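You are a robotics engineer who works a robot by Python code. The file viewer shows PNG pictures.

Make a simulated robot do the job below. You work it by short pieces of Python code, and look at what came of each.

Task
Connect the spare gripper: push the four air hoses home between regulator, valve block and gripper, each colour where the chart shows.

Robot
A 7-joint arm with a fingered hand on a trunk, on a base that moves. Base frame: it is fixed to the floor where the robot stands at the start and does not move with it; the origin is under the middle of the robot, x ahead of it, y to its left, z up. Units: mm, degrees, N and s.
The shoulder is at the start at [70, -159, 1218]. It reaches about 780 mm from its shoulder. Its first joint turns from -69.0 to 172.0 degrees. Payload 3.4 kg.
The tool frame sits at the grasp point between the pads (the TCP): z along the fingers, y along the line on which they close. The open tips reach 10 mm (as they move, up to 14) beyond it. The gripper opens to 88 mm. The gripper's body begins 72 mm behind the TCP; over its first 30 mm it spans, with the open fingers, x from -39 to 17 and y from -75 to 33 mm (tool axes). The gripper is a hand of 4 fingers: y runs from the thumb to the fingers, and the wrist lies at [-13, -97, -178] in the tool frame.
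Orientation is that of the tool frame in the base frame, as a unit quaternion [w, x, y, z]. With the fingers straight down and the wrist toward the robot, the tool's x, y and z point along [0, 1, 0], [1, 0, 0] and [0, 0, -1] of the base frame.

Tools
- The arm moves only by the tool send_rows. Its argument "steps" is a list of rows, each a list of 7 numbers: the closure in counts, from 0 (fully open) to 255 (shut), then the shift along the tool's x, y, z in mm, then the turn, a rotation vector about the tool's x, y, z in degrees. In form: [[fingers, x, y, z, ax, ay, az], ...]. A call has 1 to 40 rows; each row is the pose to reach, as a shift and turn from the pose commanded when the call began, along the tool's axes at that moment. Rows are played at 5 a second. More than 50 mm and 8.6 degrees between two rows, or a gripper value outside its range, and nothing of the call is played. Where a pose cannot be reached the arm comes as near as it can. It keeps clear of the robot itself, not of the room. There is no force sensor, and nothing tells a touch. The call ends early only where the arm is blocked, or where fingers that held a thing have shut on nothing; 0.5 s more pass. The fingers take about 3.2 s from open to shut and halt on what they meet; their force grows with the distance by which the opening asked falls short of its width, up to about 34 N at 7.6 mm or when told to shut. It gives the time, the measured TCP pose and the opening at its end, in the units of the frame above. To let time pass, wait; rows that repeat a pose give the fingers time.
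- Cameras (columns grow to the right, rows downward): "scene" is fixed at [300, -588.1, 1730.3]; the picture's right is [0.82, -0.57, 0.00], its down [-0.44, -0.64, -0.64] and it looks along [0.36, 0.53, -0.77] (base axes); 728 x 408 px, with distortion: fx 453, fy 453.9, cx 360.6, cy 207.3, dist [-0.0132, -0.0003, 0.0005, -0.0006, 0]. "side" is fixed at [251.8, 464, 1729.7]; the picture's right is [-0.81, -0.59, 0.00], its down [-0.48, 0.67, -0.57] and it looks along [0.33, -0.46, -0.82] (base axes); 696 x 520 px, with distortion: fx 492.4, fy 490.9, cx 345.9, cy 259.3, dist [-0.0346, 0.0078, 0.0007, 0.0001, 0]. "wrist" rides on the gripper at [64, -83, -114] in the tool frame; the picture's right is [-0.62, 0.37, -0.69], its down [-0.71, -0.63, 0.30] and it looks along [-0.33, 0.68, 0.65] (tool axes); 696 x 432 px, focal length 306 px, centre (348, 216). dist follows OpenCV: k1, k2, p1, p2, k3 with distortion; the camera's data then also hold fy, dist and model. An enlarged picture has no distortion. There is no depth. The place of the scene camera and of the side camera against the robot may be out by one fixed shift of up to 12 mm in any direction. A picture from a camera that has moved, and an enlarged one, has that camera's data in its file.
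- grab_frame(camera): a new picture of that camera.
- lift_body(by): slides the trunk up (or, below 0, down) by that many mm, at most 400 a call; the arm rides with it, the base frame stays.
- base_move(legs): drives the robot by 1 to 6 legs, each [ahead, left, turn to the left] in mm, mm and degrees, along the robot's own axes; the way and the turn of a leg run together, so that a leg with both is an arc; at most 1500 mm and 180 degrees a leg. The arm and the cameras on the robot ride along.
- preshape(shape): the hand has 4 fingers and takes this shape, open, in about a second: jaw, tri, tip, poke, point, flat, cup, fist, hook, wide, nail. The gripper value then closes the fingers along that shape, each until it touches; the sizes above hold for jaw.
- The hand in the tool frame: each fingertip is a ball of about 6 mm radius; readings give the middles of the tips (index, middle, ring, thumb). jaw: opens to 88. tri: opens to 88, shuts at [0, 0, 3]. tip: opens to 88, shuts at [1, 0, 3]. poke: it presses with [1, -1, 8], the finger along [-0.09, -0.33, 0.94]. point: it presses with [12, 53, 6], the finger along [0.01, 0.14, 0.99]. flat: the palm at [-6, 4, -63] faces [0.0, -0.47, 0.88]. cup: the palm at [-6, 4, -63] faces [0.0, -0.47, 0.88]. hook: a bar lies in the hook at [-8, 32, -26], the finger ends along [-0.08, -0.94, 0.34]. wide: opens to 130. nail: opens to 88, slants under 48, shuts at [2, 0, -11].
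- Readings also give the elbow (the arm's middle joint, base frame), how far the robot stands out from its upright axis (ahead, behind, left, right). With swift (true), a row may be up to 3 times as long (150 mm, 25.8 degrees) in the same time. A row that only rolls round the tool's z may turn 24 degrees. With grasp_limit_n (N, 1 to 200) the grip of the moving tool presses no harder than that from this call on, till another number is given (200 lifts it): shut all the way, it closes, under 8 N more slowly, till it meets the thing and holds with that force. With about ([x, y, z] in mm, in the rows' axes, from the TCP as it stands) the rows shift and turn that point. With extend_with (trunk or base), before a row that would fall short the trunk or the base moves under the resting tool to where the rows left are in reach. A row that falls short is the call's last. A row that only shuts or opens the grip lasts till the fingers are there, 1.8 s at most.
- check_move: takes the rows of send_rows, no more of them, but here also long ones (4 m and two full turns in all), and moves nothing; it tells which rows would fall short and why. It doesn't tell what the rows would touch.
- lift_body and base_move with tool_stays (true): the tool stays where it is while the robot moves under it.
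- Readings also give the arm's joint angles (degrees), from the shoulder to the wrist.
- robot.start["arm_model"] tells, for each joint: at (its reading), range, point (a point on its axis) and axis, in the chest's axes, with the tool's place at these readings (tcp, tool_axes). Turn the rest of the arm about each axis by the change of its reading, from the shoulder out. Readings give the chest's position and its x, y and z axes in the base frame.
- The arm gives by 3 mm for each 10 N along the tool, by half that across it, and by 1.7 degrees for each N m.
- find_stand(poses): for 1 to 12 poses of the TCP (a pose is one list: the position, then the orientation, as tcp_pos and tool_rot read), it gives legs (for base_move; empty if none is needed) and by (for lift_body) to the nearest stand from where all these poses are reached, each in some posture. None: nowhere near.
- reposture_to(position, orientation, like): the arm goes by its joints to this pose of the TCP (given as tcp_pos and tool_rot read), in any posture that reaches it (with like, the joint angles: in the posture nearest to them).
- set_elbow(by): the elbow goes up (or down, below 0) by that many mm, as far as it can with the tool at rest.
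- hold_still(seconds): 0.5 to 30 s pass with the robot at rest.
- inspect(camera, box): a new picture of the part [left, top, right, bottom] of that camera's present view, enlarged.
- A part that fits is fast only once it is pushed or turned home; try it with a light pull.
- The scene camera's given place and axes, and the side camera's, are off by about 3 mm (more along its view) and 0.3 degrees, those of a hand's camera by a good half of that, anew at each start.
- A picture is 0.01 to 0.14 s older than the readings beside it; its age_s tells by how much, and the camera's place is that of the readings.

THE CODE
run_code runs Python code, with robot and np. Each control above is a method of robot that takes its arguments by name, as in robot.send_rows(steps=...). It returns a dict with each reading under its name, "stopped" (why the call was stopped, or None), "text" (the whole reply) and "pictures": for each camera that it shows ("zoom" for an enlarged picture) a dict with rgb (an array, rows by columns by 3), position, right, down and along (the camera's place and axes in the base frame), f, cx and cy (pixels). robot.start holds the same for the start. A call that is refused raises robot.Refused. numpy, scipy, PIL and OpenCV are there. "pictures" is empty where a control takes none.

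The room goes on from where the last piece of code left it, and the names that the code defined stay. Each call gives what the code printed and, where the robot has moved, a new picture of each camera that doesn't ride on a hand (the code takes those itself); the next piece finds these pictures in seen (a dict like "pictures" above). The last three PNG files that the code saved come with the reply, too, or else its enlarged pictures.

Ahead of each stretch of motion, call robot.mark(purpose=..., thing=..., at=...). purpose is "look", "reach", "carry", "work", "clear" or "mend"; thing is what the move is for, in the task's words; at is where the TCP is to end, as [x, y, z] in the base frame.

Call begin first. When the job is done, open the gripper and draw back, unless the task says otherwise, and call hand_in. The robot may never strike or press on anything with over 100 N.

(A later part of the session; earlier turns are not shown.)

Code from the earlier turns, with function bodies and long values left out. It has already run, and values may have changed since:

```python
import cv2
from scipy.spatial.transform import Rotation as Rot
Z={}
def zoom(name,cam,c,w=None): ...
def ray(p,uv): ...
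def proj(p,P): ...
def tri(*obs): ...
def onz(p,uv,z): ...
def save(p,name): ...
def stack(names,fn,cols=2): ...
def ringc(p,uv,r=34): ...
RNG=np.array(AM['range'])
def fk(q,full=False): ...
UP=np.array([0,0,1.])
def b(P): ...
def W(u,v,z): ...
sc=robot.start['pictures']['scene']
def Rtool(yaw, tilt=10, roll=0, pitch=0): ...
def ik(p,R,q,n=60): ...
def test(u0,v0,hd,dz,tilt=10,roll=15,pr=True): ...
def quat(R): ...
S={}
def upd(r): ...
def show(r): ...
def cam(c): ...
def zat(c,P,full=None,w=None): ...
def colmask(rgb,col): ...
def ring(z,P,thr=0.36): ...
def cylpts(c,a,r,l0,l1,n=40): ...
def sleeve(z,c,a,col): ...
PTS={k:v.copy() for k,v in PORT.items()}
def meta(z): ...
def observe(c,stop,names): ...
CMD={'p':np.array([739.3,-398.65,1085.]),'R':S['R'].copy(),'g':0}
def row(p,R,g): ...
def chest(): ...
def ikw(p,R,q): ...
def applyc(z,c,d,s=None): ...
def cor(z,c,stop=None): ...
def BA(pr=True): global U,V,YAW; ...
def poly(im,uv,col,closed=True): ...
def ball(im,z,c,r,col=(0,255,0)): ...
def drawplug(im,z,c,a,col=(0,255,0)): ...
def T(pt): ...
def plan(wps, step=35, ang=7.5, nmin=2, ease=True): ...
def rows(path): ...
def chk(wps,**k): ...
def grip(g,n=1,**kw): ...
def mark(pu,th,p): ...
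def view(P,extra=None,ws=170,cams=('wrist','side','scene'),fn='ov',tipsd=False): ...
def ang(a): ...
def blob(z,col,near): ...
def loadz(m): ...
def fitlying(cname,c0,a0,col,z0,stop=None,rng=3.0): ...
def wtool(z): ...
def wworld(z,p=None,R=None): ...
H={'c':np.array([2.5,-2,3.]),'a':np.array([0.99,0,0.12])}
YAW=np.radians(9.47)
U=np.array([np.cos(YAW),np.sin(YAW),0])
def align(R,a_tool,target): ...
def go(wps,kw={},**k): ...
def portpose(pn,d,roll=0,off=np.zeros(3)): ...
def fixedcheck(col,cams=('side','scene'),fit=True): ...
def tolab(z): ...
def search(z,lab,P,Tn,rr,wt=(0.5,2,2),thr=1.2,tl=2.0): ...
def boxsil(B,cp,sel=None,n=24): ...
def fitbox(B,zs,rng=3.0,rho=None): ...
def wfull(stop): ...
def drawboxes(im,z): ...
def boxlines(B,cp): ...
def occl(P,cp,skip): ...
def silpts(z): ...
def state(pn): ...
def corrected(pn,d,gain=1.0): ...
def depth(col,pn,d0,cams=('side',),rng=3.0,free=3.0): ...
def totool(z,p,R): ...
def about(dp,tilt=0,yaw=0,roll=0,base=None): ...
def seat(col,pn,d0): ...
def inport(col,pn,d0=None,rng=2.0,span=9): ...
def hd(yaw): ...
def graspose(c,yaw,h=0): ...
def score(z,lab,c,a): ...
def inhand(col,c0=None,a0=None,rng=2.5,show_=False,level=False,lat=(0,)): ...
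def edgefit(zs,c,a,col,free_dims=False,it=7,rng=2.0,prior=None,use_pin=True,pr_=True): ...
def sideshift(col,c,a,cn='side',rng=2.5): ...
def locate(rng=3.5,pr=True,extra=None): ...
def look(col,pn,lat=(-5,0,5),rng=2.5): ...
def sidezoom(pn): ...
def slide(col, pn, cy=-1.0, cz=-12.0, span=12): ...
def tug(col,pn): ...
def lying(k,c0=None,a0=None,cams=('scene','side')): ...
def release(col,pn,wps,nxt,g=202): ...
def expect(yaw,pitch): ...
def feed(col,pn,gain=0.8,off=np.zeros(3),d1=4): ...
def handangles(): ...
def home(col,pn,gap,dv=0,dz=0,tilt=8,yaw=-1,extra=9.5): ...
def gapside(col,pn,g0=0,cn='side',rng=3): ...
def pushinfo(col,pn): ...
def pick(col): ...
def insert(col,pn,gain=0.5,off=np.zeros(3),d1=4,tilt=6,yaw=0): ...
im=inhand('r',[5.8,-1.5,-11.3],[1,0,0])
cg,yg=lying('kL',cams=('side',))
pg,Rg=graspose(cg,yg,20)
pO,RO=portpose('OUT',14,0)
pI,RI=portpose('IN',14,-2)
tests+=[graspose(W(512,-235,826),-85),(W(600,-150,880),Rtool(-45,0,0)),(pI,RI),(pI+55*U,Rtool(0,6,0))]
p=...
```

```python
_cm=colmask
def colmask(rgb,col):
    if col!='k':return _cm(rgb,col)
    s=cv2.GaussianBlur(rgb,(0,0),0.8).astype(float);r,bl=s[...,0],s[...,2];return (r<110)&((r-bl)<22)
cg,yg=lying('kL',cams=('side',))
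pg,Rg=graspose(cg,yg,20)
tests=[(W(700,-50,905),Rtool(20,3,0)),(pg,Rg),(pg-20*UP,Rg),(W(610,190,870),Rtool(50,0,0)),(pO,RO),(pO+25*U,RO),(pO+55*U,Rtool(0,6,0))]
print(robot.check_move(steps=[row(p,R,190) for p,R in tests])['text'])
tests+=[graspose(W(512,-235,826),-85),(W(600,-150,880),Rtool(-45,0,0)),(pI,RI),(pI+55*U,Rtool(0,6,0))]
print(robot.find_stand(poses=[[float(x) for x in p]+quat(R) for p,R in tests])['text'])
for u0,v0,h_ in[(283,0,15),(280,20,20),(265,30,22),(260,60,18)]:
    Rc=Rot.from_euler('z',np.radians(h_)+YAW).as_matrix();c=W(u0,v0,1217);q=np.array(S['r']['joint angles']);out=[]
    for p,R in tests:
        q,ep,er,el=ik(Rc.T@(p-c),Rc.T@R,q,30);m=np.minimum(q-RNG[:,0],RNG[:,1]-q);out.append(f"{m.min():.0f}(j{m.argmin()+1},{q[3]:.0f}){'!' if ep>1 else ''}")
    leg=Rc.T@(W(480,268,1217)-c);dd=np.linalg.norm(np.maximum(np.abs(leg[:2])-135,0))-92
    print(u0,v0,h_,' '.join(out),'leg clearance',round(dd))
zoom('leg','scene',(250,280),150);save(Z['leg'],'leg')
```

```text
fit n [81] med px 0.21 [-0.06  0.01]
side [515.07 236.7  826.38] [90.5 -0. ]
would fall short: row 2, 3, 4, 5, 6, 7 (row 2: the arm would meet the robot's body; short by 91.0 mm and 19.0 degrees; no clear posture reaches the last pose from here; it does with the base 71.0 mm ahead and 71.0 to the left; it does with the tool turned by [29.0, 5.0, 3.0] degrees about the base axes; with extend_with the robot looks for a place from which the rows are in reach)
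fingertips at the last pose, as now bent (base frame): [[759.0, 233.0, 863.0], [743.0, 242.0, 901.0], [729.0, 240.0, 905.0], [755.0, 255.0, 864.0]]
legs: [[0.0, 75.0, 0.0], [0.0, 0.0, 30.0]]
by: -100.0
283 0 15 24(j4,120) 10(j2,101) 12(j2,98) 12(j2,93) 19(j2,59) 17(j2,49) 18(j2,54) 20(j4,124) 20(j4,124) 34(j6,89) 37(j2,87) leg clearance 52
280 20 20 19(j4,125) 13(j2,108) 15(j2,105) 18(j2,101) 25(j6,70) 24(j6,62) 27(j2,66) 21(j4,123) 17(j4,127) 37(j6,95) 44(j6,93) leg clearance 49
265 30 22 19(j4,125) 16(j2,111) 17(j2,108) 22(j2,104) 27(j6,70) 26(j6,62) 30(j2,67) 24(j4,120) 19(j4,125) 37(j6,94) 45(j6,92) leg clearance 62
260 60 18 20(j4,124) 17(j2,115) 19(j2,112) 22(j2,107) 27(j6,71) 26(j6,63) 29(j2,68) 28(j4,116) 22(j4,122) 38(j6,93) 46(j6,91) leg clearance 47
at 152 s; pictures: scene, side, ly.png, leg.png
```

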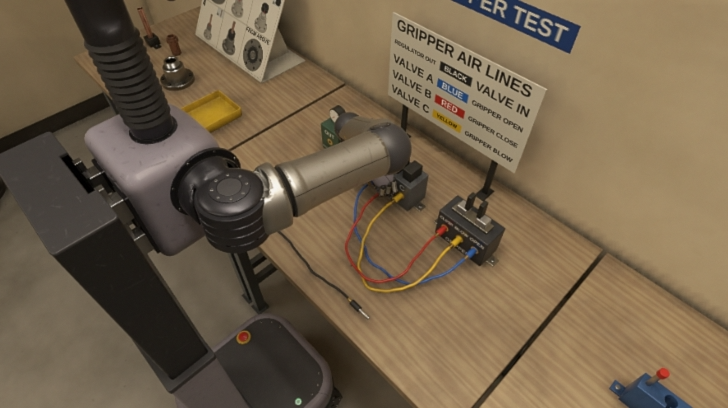

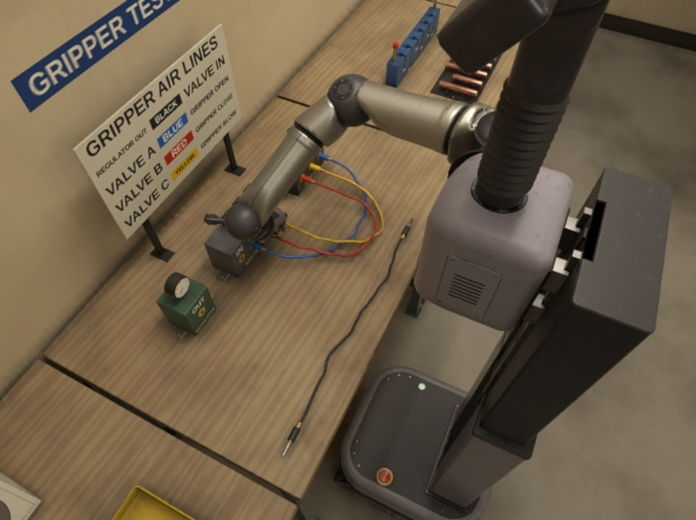

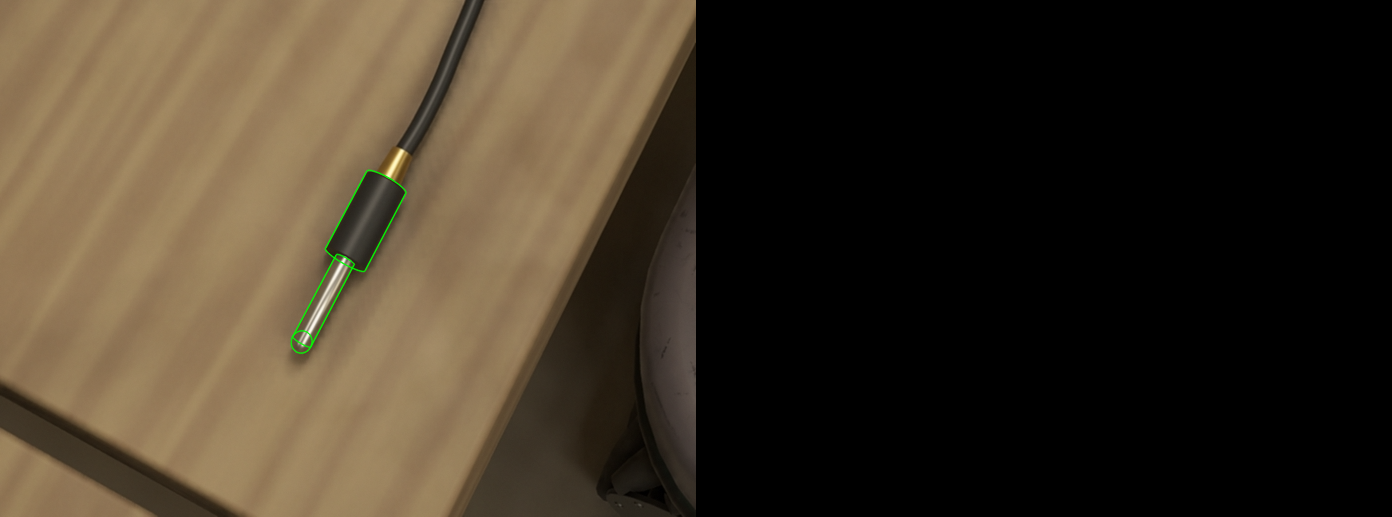

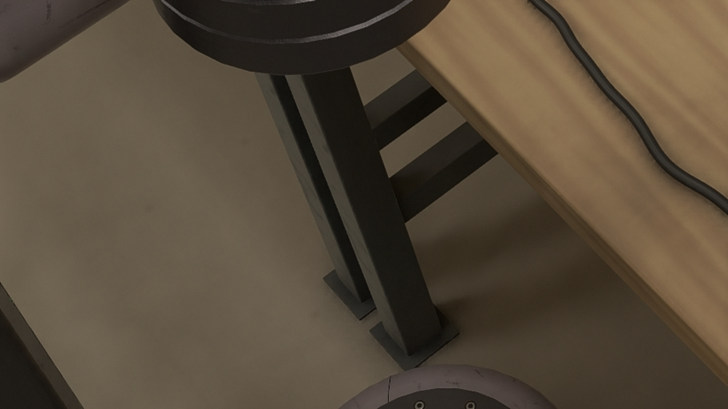

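```python
legp=onz(cor(Z['leg'],'scene'),(413,370),0);print('foot',b(legp))
rx,ry,rh=S['r']['robot x, y, heading'];tgt=W(260,35,0);th=np.radians(24)
dl=Rot.from_euler('z',-rh,degrees=True).apply(tgt-[rx,ry,0])[:2]
Vm=lambda t:np.array([[np.sin(t),-(1-np.cos(t))],[1-np.cos(t),np.sin(t)]])/t
lg=np.linalg.solve(Vm(th),dl);print(lg);cl=[]
for f in np.linspace(.01,1,8):
    c=np.array([rx,ry,0])+Rot.from_euler('z',rh,degrees=True).apply(np.r_[Vm(th*f)@lg*f,0]);l=Rot.from_euler('z',-(rh+24*f),degrees=True).apply(legp-c);cl.append(np.linalg.norm(np.maximum(np.abs(l[:2])-135,0))-92)
print(np.round(cl))
p0=CMD['p'].copy();R0c=CMD['R'].copy()
wps=[(p0+24*UP-8*U,R0c,198),(W(715,-100,900),Rtool(18,3,0),184),(W(620,-50,905),Rtool(55,0,0),184)]
CMD['g']=205;t=chk(wps);CMD['g']=255
if min(cl)>30 and 'every row' in t:
    mark('clear','red hose',wps[-1][0]);grip(205);go(wps)
    mark('reach','black hose',pg)
    r=upd(robot.base_move(legs=[[float(lg[0]),float(lg[1]),24.0]]));print(r['text']);CMD.update(p=S['p']+2*UP,R=S['R'].copy())
    print(b(S['p']),b(np.r_[r['robot x, y, heading'][:2],0]))
    print(robot.check_move(steps=[row(p,R,184) for p,R in tests[1:]])['text'])
    ims=[gapside(c_,pn)[1] for c_,pn in(('b','A'),('r','B'),('y','C'))];stack(ims[1:2]+[cam('wrist')['rgb']],'ov')
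```

```text
foot [483.05 268.34   0.  ]
[-6.6  76.48]
[90. 77. 67. 60. 57. 59. 64. 73.]
10 rows: every row is in reach
stopped None t 153.4 tcp(b) [ 773.97 -120.79  855.7 ] grip 18.9 q [87.2, 14.3, 58.1, 82.7, 75.0, 91.8, -13.1] tips [[3.3, 13.4, -10.7], [-8.2, -2.8, -49.6], [-21.4, -3.4, -54.7], [2.4, -15.1, -12.4]] trunk [-840.0, 0.0]
  err [ 0.32 -3.88 -0.38]
stopped None t 155.9 tcp(b) [620.17 -51.54 902.7 ] grip 24.4 q [97.6, 12.8, 54.2, 129.7, 57.7, 93.6, -21.5] tips [[2.2, 18.5, -9.9], [-7.3, -2.9, -38.9], [-20.9, -6.5, -46.8], [2.3, -19.6, -11.6]] trunk [-840.0, 0.0]
  rows 10 err [ 0.17 -1.54 -2.3 ] [-0.06 -0.15 -0.05]
t: 157.6
tcp_pos: [541.7, 249.7, 902.8]
tool_rot: [-0.001, 0.719, 0.695, 0.001]
grip_width: 24.4
shape: nail
fingertips: [[2.2, 18.5, -9.9], [-7.3, -2.9, -38.9], [-20.9, -6.5, -46.8], [2.3, -19.6, -11.6]]
joint angles: [97.6, 12.8, 54.3, 129.7, 57.8, 93.6, -21.5]
elbow: [649.5, 102.5, 1238.3]
trunk travel left (down, up): [-840.0, 0.0]
robot x, y, heading: [255.4, 74.1, 33.9]
stands out: [410.0, 247.0, 256.0, 274.0]
chest position: [252.7, 75.1, 1217.7]
chest axes: [[0.8324, 0.5542, -0.0004], [-0.5542, 0.8324, 0.0013], [0.001, -0.0009, 1.0]]
[575.4  157.17 902.8 ] [264.11  31.07   0.  ]
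every row is in reach
fingertips at the last pose, as now bent (base frame): [[783.0, 79.0, 863.0], [768.0, 98.0, 891.0], [753.0, 98.0, 897.0], [777.0, 115.0, 864.0]]
side shift [ 0.    0.27 -0.17] n 10
   A side gap 0.09 v off 0.37
side shift [0. 0. 0.] n 0
   B side gap 0.0 v off 0.0
side shift [0. 0. 0.] n 0
   C side gap 0.0 v off 0.0
at 158 s; pictures: scene, side, ov.png
```

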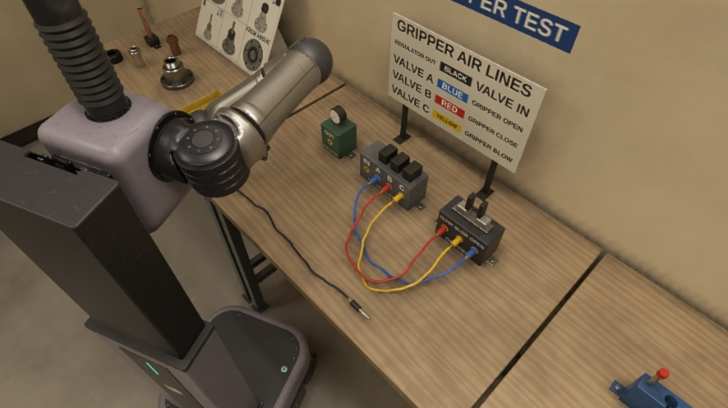

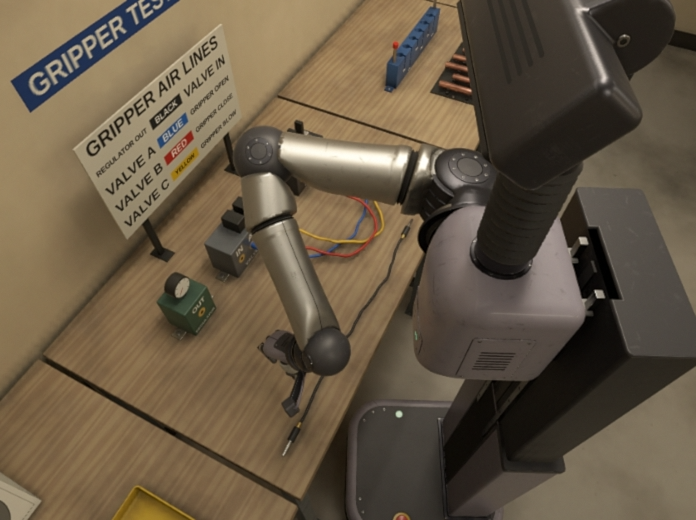

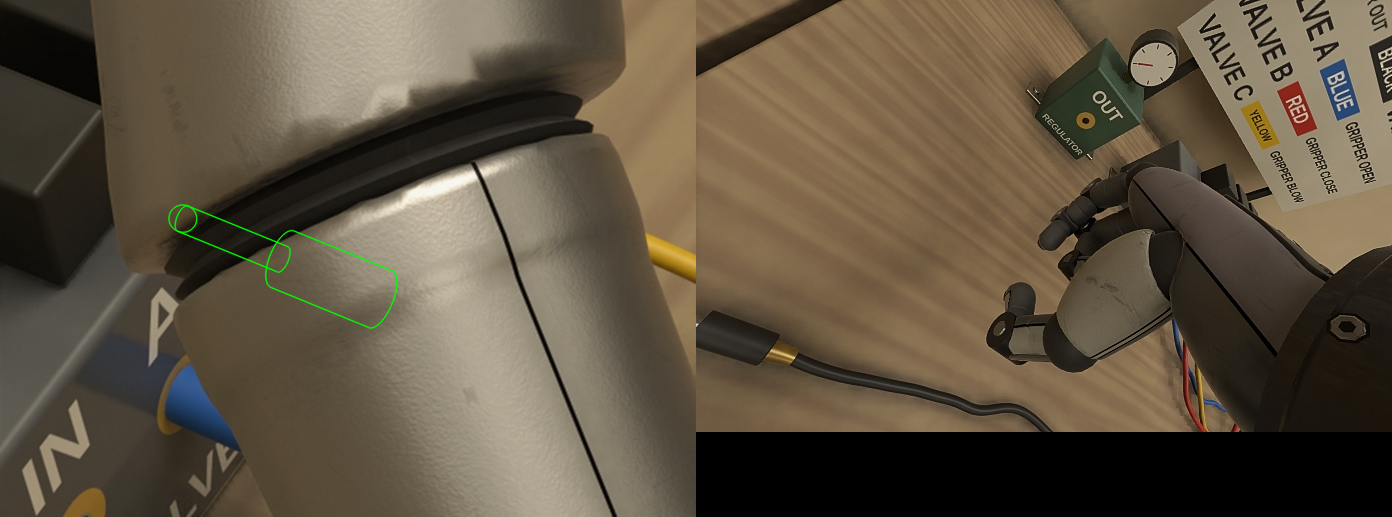

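```python
go([(pg+W(8,-10,30),Rg,184),(pg,Rg,184)],step=25)
im=inhand('k',[5.5,-1,6],[1,0,0],rng=3.5,level=True)
z=zat('scene',PTS['B']-10*U,w=70);stack([im,z['rgb']],'ov')
```

```text
stopped None t 159.7 tcp(b) [516.34 229.78 835.8 ] grip 24.4 q [86.5, -7.0, 50.9, 112.7, 52.3, 90.0, -23.8] tips [[2.2, 18.5, -9.9], [-7.3, -2.9, -38.9], [-20.9, -6.5, -46.8], [2.3, -19.6, -11.6]] trunk [-840.0, 0.0]
  rows 6 err [ 0.22 -1.44  0.3 ] [-0.15  0.17 -0.15]
  scores [(44, 0.0), (45, -0.0)]
in hand c [ 5.65 -0.93  8.01] yaw/pitch [-0.2 -0.2] | world [515.35 235.4  827.77] [90.5  0.1]
at 160 s; pictures: scene, side, ov.png
```

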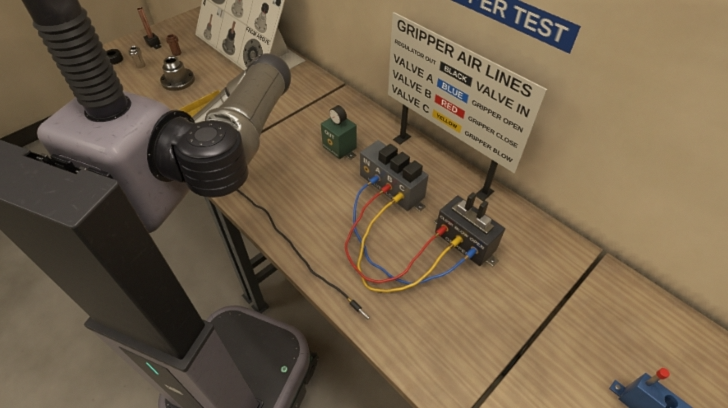

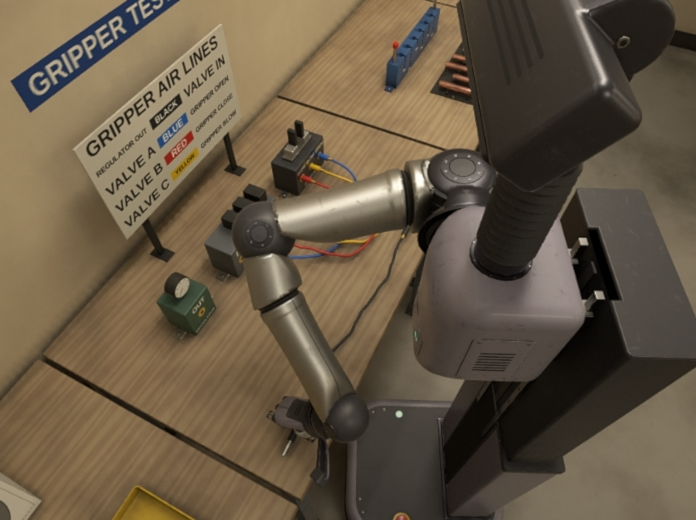

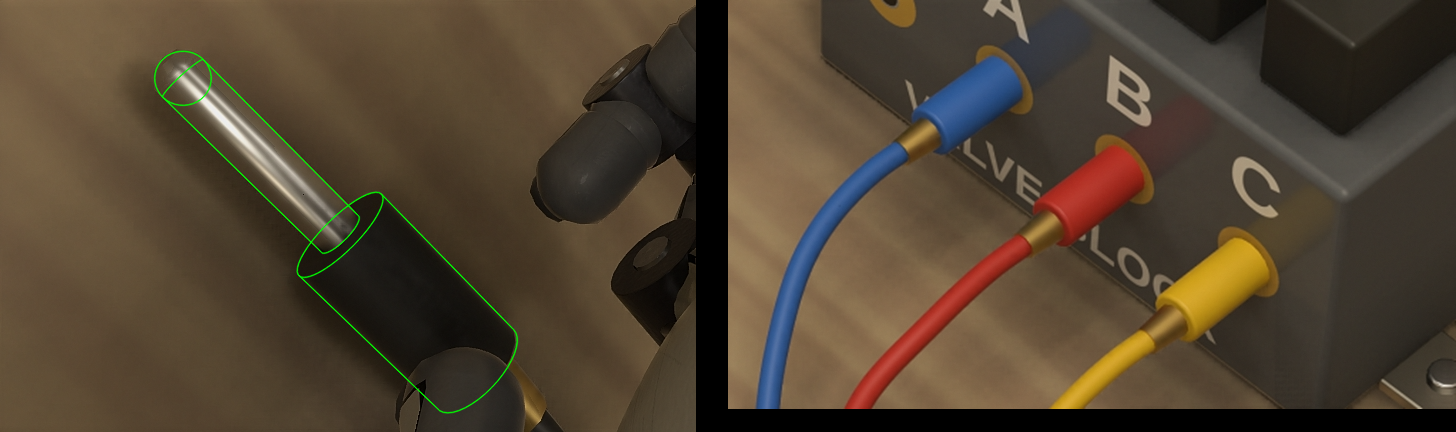

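```python
H['c']=H['c']+[-0.6,0.3,1.5]
if pick('k'):
    expect(-5,-5.5);p,R=portpose('OUT',15,2,W(0,0.3,1.0));p0=CMD['p'].copy()
    wps=[(p0+18*UP,CMD['R'],255),(W(615,190,858),Rtool(48,-2,0),255),(p,R,255)]
    if 'every row' in chk(wps,step=18,ang=8):
        mark('carry','black hose',p);r=go(wps,step=18,ang=8)
        if not r['stopped']:look('k','OUT')
```

```text
stopped None t 160.8 tcp(b) [516.31 229.58 815.2 ] grip 25.3 q [83.4, -7.7, 48.9, 109.5, 49.9, 89.1, -23.7] tips [[2.0, 17.7, -11.7], [-7.3, -2.9, -38.9], [-20.9, -6.5, -46.8], [2.3, -19.6, -11.6]] trunk [-840.0, 0.0]
  rows 4 err [ 0.15 -0.62  1.51] [-0.09 -0.07 -0.31]
stopped None t 162.7 tcp(b) [516.38 229.97 814.7 ] grip 10.4 q [83.4, -7.7, 48.9, 109.5, 49.8, 89.0, -23.7] tips [[2.7, 7.3, -10.7], [-7.0, -2.6, -42.0], [-21.6, -6.0, -49.8], [1.4, -15.1, -12.4]] trunk [-840.0, 0.0]
  err [ 0.21 -0.23  1.01]
  scores [(50, -0.0), (31, -7.3), (48, -0.0), (49, 0.0), (49, 0.0), (49, 0.0)]
in hand c [  5.23  -2.47 -12.3 ] yaw/pitch [-2.8 -0.7] | world [513.87 235.21 826.99] [93.   0.7]
16 rows: every row is in reach
stopped None t 166.5 tcp(b) [728.62 114.18 853.5 ] grip 9.0 q [82.0, 21.0, 66.5, 74.0, 90.7, 98.6, -8.3] tips [[2.9, 8.0, -10.1], [-7.8, -3.3, -48.2], [-20.5, -4.9, -54.4], [2.2, -14.2, -11.5]] trunk [-840.0, 0.0]
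  rows 16 err [-0.34 -0.2  -0.5 ] [-0.26  0.05  0.03]
  scores [(55, -0.0), (56, -0.0), (56, -0.0), (56, -0.0), (56, -0.0), (56, 0.0), (55, -0.0), (56, -0.0)]
in hand c [  5.39  -2.83 -12.15] yaw/pitch [-7.  -5.6] | world [735.38 116.13 865.13] [2.1 0.2]
locate: shift [-0.24  1.6  -0.68] sd [0.3  0.41 0.43] rot [ 0.04  0.02 -0.05] n 69 69 med px 0.32 
OUT tip-port [-14.87   3.5   -0.17] shoulder-port [-44.85   2.45  -0.24] yaw/pitch [2.  0.1]
side shift [ 0.57  0.39 -0.07] n 20
locate: shift [-0.07  1.86 -0.48] sd [0.27 0.36 0.38] rot [ 0.02  0.   -0.09] n 69 69 med px 0.31 [ 0.89 -0.08]
OUT tip-port [-14.73   3.76   0.04] shoulder-port [-44.71   2.74  -0.04] yaw/pitch [2.  0.2]
at 167 s; pictures: scene, side, pk.png, ov.png
```

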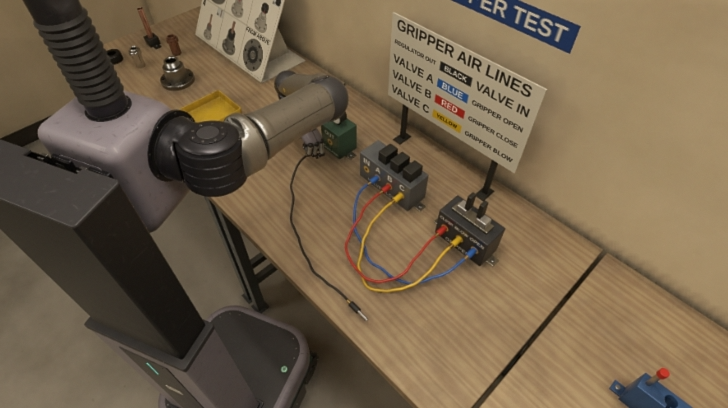

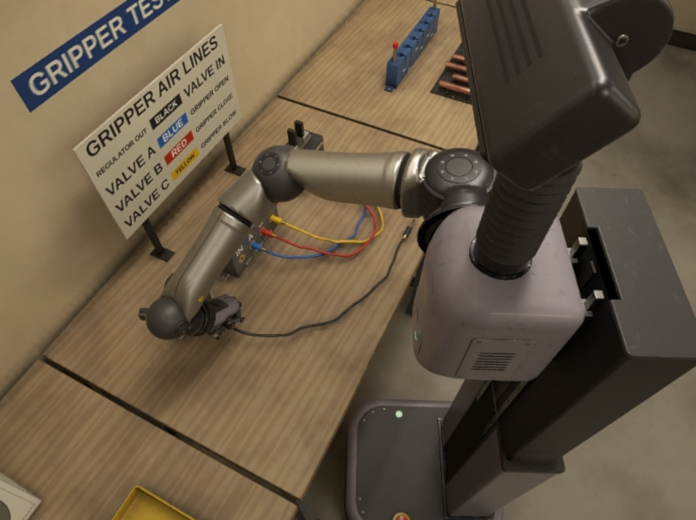

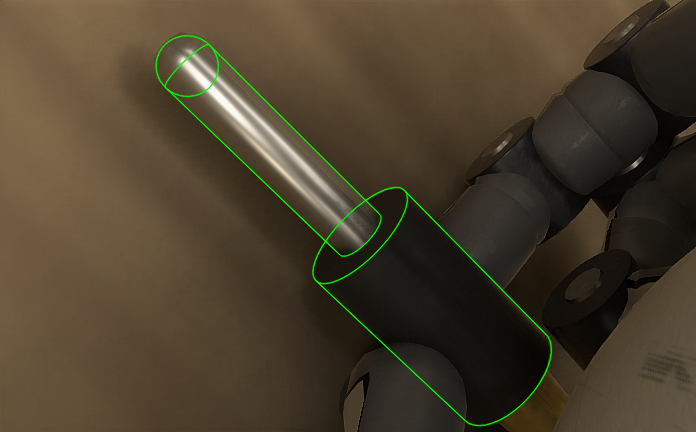

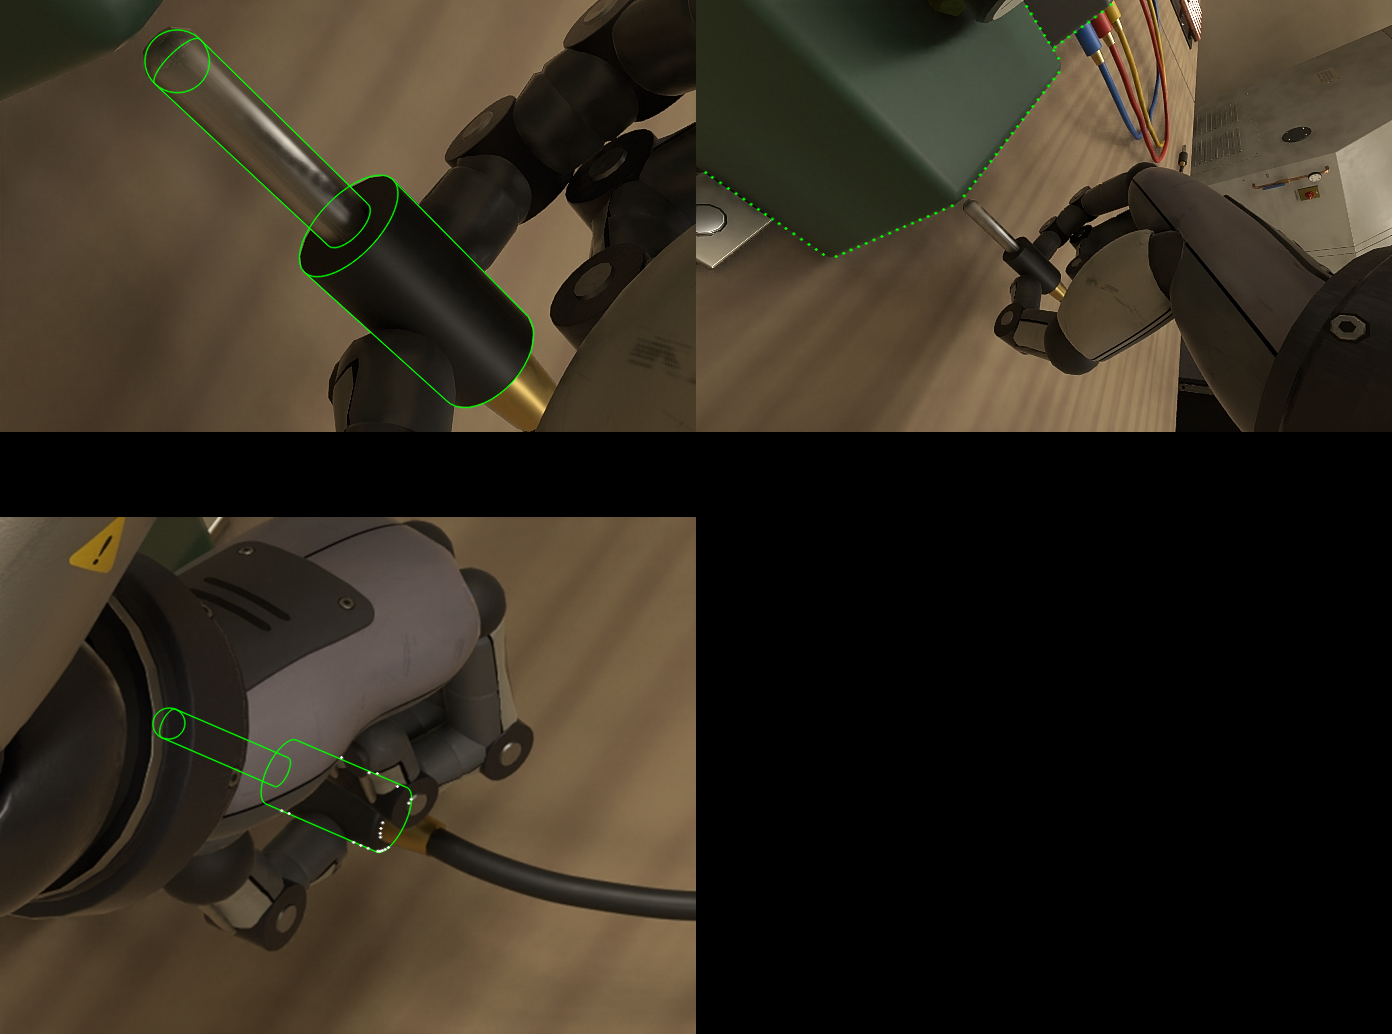

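```python
p,R=corrected('OUT',6,0.6)
mark('carry','black hose',p)
go([(p,R,255)],step=6)
look('k','OUT',lat=(-3,0,3))
```

```text
stopped None t 167.6 tcp(b) [736.85 113.11 852.  ] grip 9.0 q [81.8, 20.7, 66.5, 71.5, 90.9, 98.5, -9.7] tips [[2.9, 8.0, -10.1], [-7.8, -3.3, -48.2], [-20.5, -4.9, -54.4], [2.2, -14.2, -11.5]] trunk [-840.0, 0.0]
  rows 3 err [-0.75  1.47 -2.04] [-0.31 -0.02  0.29]
  scores [(51, -0.0), (51, -0.0), (51, -0.0), (51, -0.0), (51, -0.0), (50, -0.0), (51, -0.0), (51, -0.0)]
in hand c [  4.73  -2.01 -11.11] yaw/pitch [-6.8 -5. ] | world [742.81 114.24 862.64] [ 0.9 -0.5]
locate: shift [ 0.03  0.7  -0.84] sd [0.36 0.39 0.47] rot [-0.01  0.01 -0.08] n 69 75 med px 0.55 
OUT tip-port [-6.78 -0.57 -2.64] shoulder-port [-36.77  -0.99  -2.4 ] yaw/pitch [ 0.8 -0.5]
side shift [-0.51  0.6  -0.54] n 17
locate: shift [-0.11  0.75 -1.22] sd [0.3  0.35 0.42] rot [-0.01 -0.02 -0.13] n 69 75 med px 0.5 [-0.16 -1.5 ]
OUT tip-port [-6.9  -0.5  -3.05] shoulder-port [-36.89  -0.9   -2.82] yaw/pitch [ 0.8 -0.4]
at 168 s; pictures: scene, side, ov.png
```

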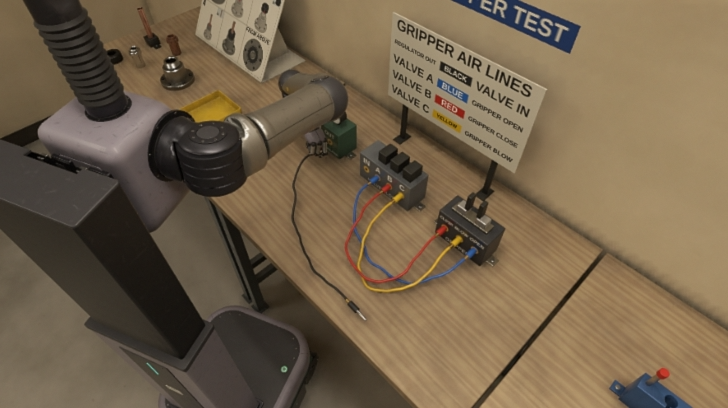

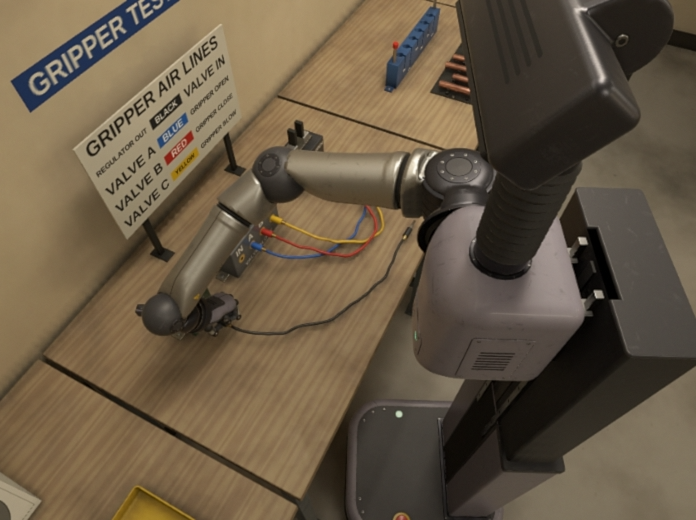

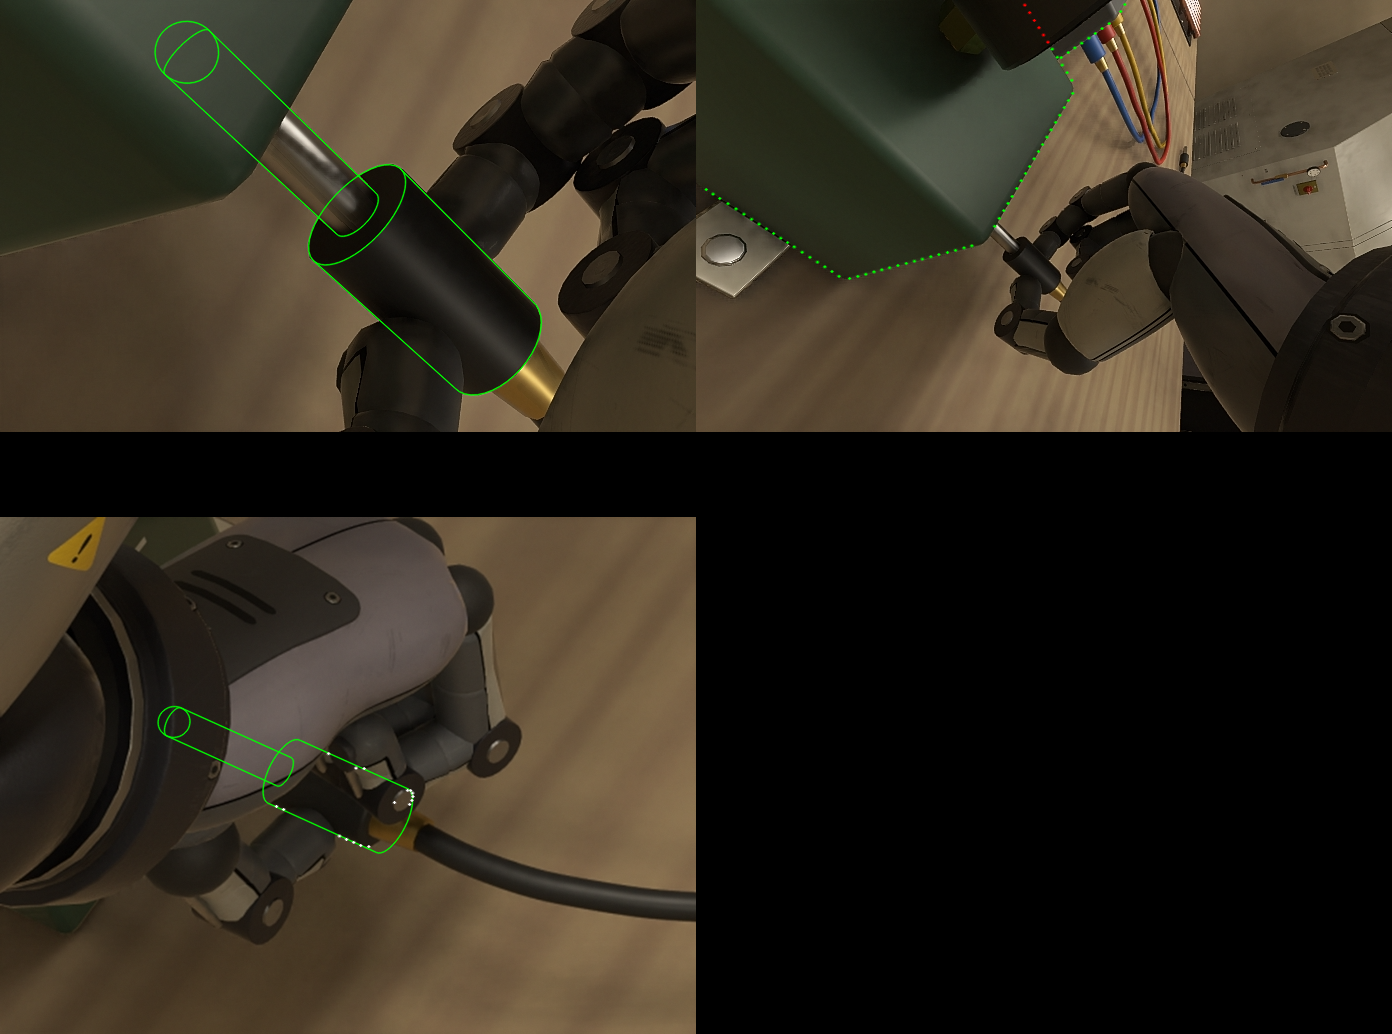

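```python
H['c']=np.array([5.39,-2.83,-12.15]);expect(-7,-5.6);locate();c,a=state('OUT')
im,d=sideshift('k',c,a,rng=1.3);save(im,'g')
feed('k','OUT',gain=0.3,off=W(0,0,0.3),d1=3)
```

```text
locate: shift [ 0.02  0.68 -0.84] sd [0.36 0.39 0.47] rot [-0.01  0.02 -0.08] n 69 75 med px 0.73 
OUT tip-port [-5.95  0.27 -1.25] shoulder-port [-35.94  -0.26  -1.29] yaw/pitch [1.  0.1]
side shift [ 0.72  0.46 -0.07] n 20
stopped None t 169.8 tcp(b) [750.83 113.61 853.6 ] grip 7.5 q [81.8, 19.7, 66.6, 67.4, 91.1, 98.8, -12.4] tips [[2.6, 7.2, -9.5], [-7.8, -3.3, -48.2], [-21.1, -4.3, -54.4], [1.7, -15.5, -11.1]] trunk [-840.0, 0.0]
  rows 5 err [-2.21  1.98 -2.01] [-0.2   0.19 -0.1 ]
locate: shift [-0.22  0.94 -0.66] sd [0.52 0.42 0.69] rot [ 0.01 -0.   -0.01] n 58 86 med px 0.47 
pinch-port [-38.5   -0.77   0.56] lag [-2.31  2.52 -1.62]
  rear edge score 0.73 c [  6.13  -3.14 -12.46]
OUT tip-port [7.85 0.48 1.04] shoulder-port [-22.15   0.48   1.04] yaw/pitch [ 0. -0.]
side shift [ 0.75  0.42 -0.03] n 17
   OUT side gap 21.41 v off 0.43
at 170 s; pictures: scene, side, g.png, ov.png
```

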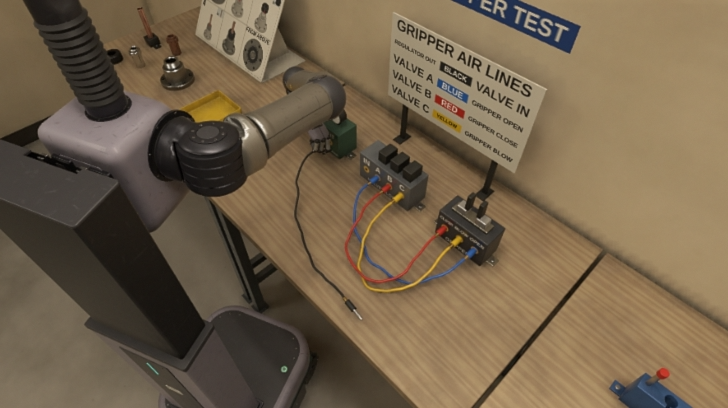

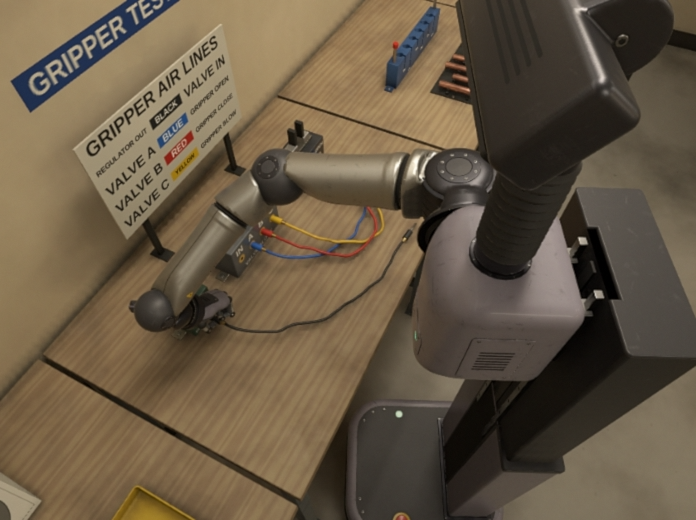

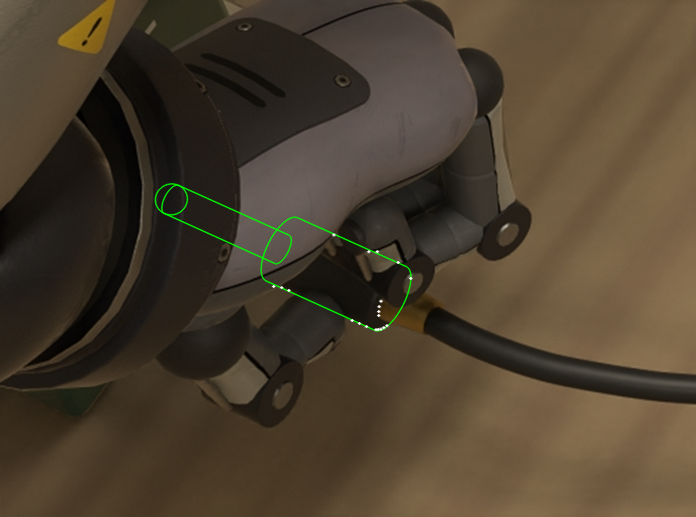

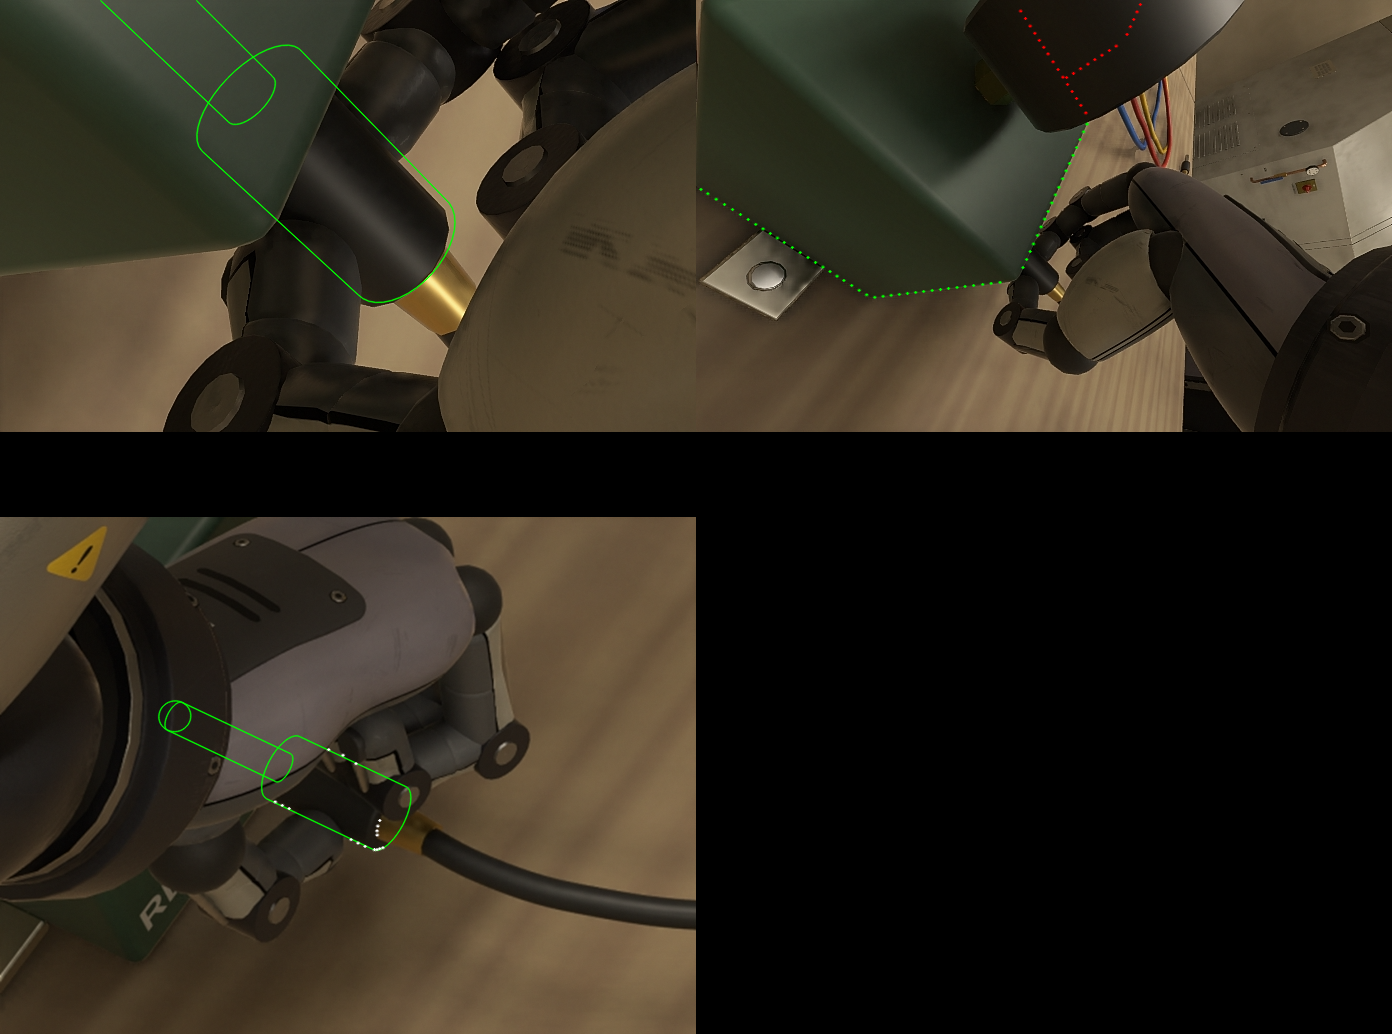

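```python
home('k','OUT',21.6,-0.5,-0.3,tilt=7,yaw=-1.5,extra=10)
```

```text
tilt/yaw now -5.760503592797741 -6.287244966661077
stopped None t 172.4 tcp(b) [778.94 111.97 853.5 ] grip 4.2 q [83.3, 21.0, 63.7, 72.9, 80.5, 93.3, -6.8] tips [[2.9, 6.0, -9.9], [-7.1, -1.7, -48.5], [-21.3, -4.4, -54.7], [0.0, -13.2, -10.7]] trunk [-840.0, 0.0]
  rows 11 err [-8.38  0.97 -1.15] [0.07 0.25 0.14]
locate: shift [ 0.45  0.87 -0.6 ] sd [0.3  0.33 0.32] rot [-0.02 -0.03 -0.05] n 92 142 med px 0.32 
pinch-port [-12.21  -1.89   0.1 ] lag [-7.62  1.93 -1.79]
  rear edge score 0.96 c [  2.9   -2.78 -12.16]
OUT tip-port [30.66 -0.64  0.62] shoulder-port [ 0.66 -0.64  0.62] yaw/pitch [0. 0.]
side shift [-0.21 -0.94  0.52] n 10
   OUT side gap -0.06 v off -1.12
at 172 s; pictures: scene, side, ov.png
```

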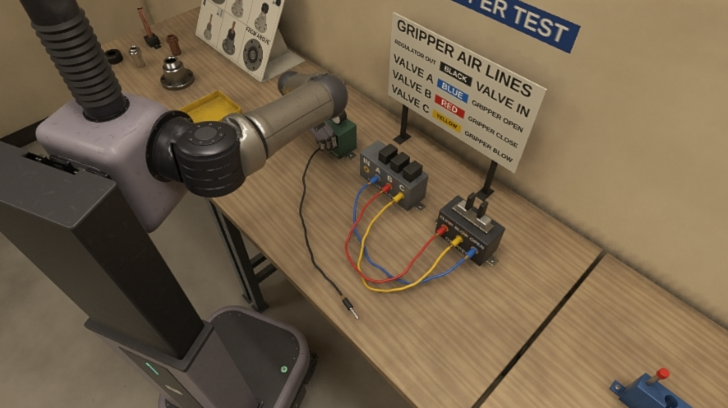

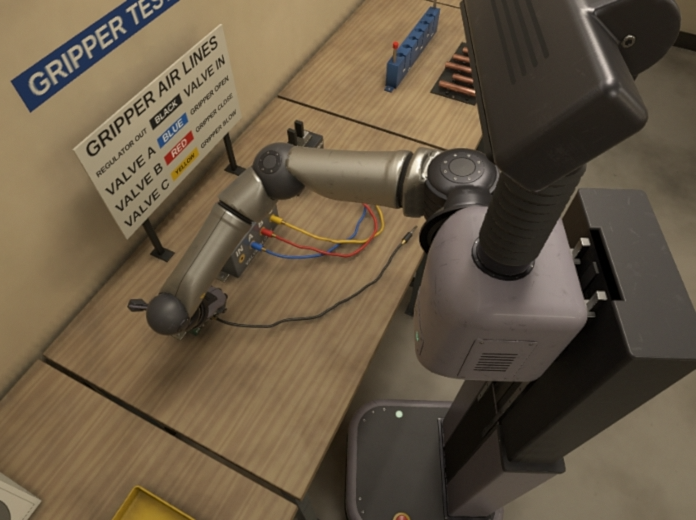

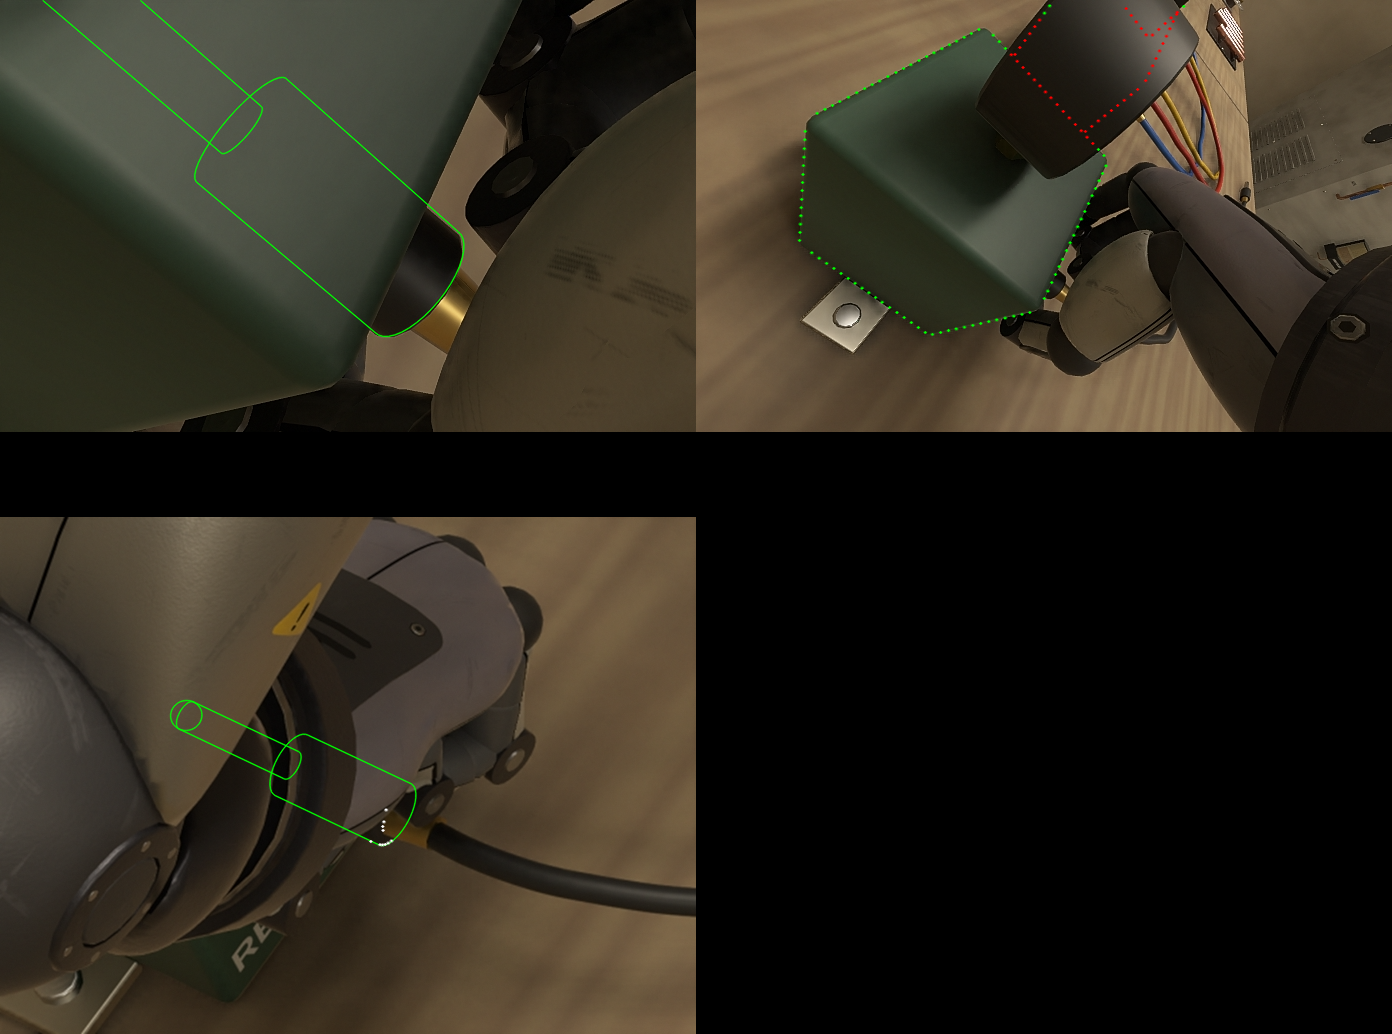

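```python
tug('k','OUT')
s_=cor(sc,'scene');c0=onz(s_,(347,304),826.4);a0=onz(s_,(357,319),826.4)-c0
cg,yg=lying('kR',c0,a0/np.linalg.norm(a0))
pg,Rg=graspose(cg,yg,20)
p0=CMD['p'].copy();R0c=CMD['R'].copy()
wps=[(p0+24*UP-12*U,R0c,198),(W(680,30,905),Rtool(-25,3,0),184),(W(520,-215,880),Rtool(yg+12,0,0),184),(pg,Rg,184)]
CMD['g']=205;chk(wps+[(pg-20*UP,Rg,186)]);CMD['g']=255
print(robot.check_move(steps=[row(p,R,184) for p,R,_ in wps]+[row(pg-20*UP,Rg,184),row(W(590,-140,895),Rtool(-55,0,0),184),row(pI,RI,184),row(pI+55*U,Rtool(0,6,0),184)])['text'])
```

```text
stopped None t 173.8 tcp(b) [776.73 110.31 854.6 ] grip 4.9 q [83.7, 21.7, 63.6, 75.2, 80.3, 93.6, -5.3] tips [[2.9, 6.0, -9.9], [-7.1, -1.7, -48.5], [-21.3, -4.4, -54.7], [1.9, -14.4, -10.7]] trunk [-840.0, 0.0]
  rows 6 err [ 1.42 -0.69 -0.05] [-0.07  0.04  0.13]
locate: shift [ 0.06  1.59 -1.06] sd [0.3  0.33 0.31] rot [ 0.04 -0.01 -0.02] n 91 141 med px 0.31 
pinch-port [-14.66  -2.75   0.57] lag [ 1.97  1.06 -1.32]
  rear edge score 0.68 c [  5.14  -2.82 -11.89]
OUT tip-port [30.46 -1.5   1.09] shoulder-port [ 0.46 -1.5   1.09] yaw/pitch [-0.  0.]
side shift [ 0.09 -0.72  0.47] n 9
   OUT side gap -0.34 v off -0.88
  fit n [80] med px 0.25 [-0.07  0.01]
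scene [ 501.7  -271.76  826.38] [-100.3    0. ]
  fit n [81] med px 0.17 [-0.07 -0.  ]
side [ 501.44 -271.56  826.38] [-100.4    0. ]
17 rows: every row is in reach
every row is in reach
fingertips at the last pose, as now bent (base frame): [[782.0, 91.0, 863.0], [767.0, 96.0, 901.0], [752.0, 96.0, 905.0], [778.0, 111.0, 864.0]]
at 174 s; pictures: scene, side, ov.png, ly.png
```

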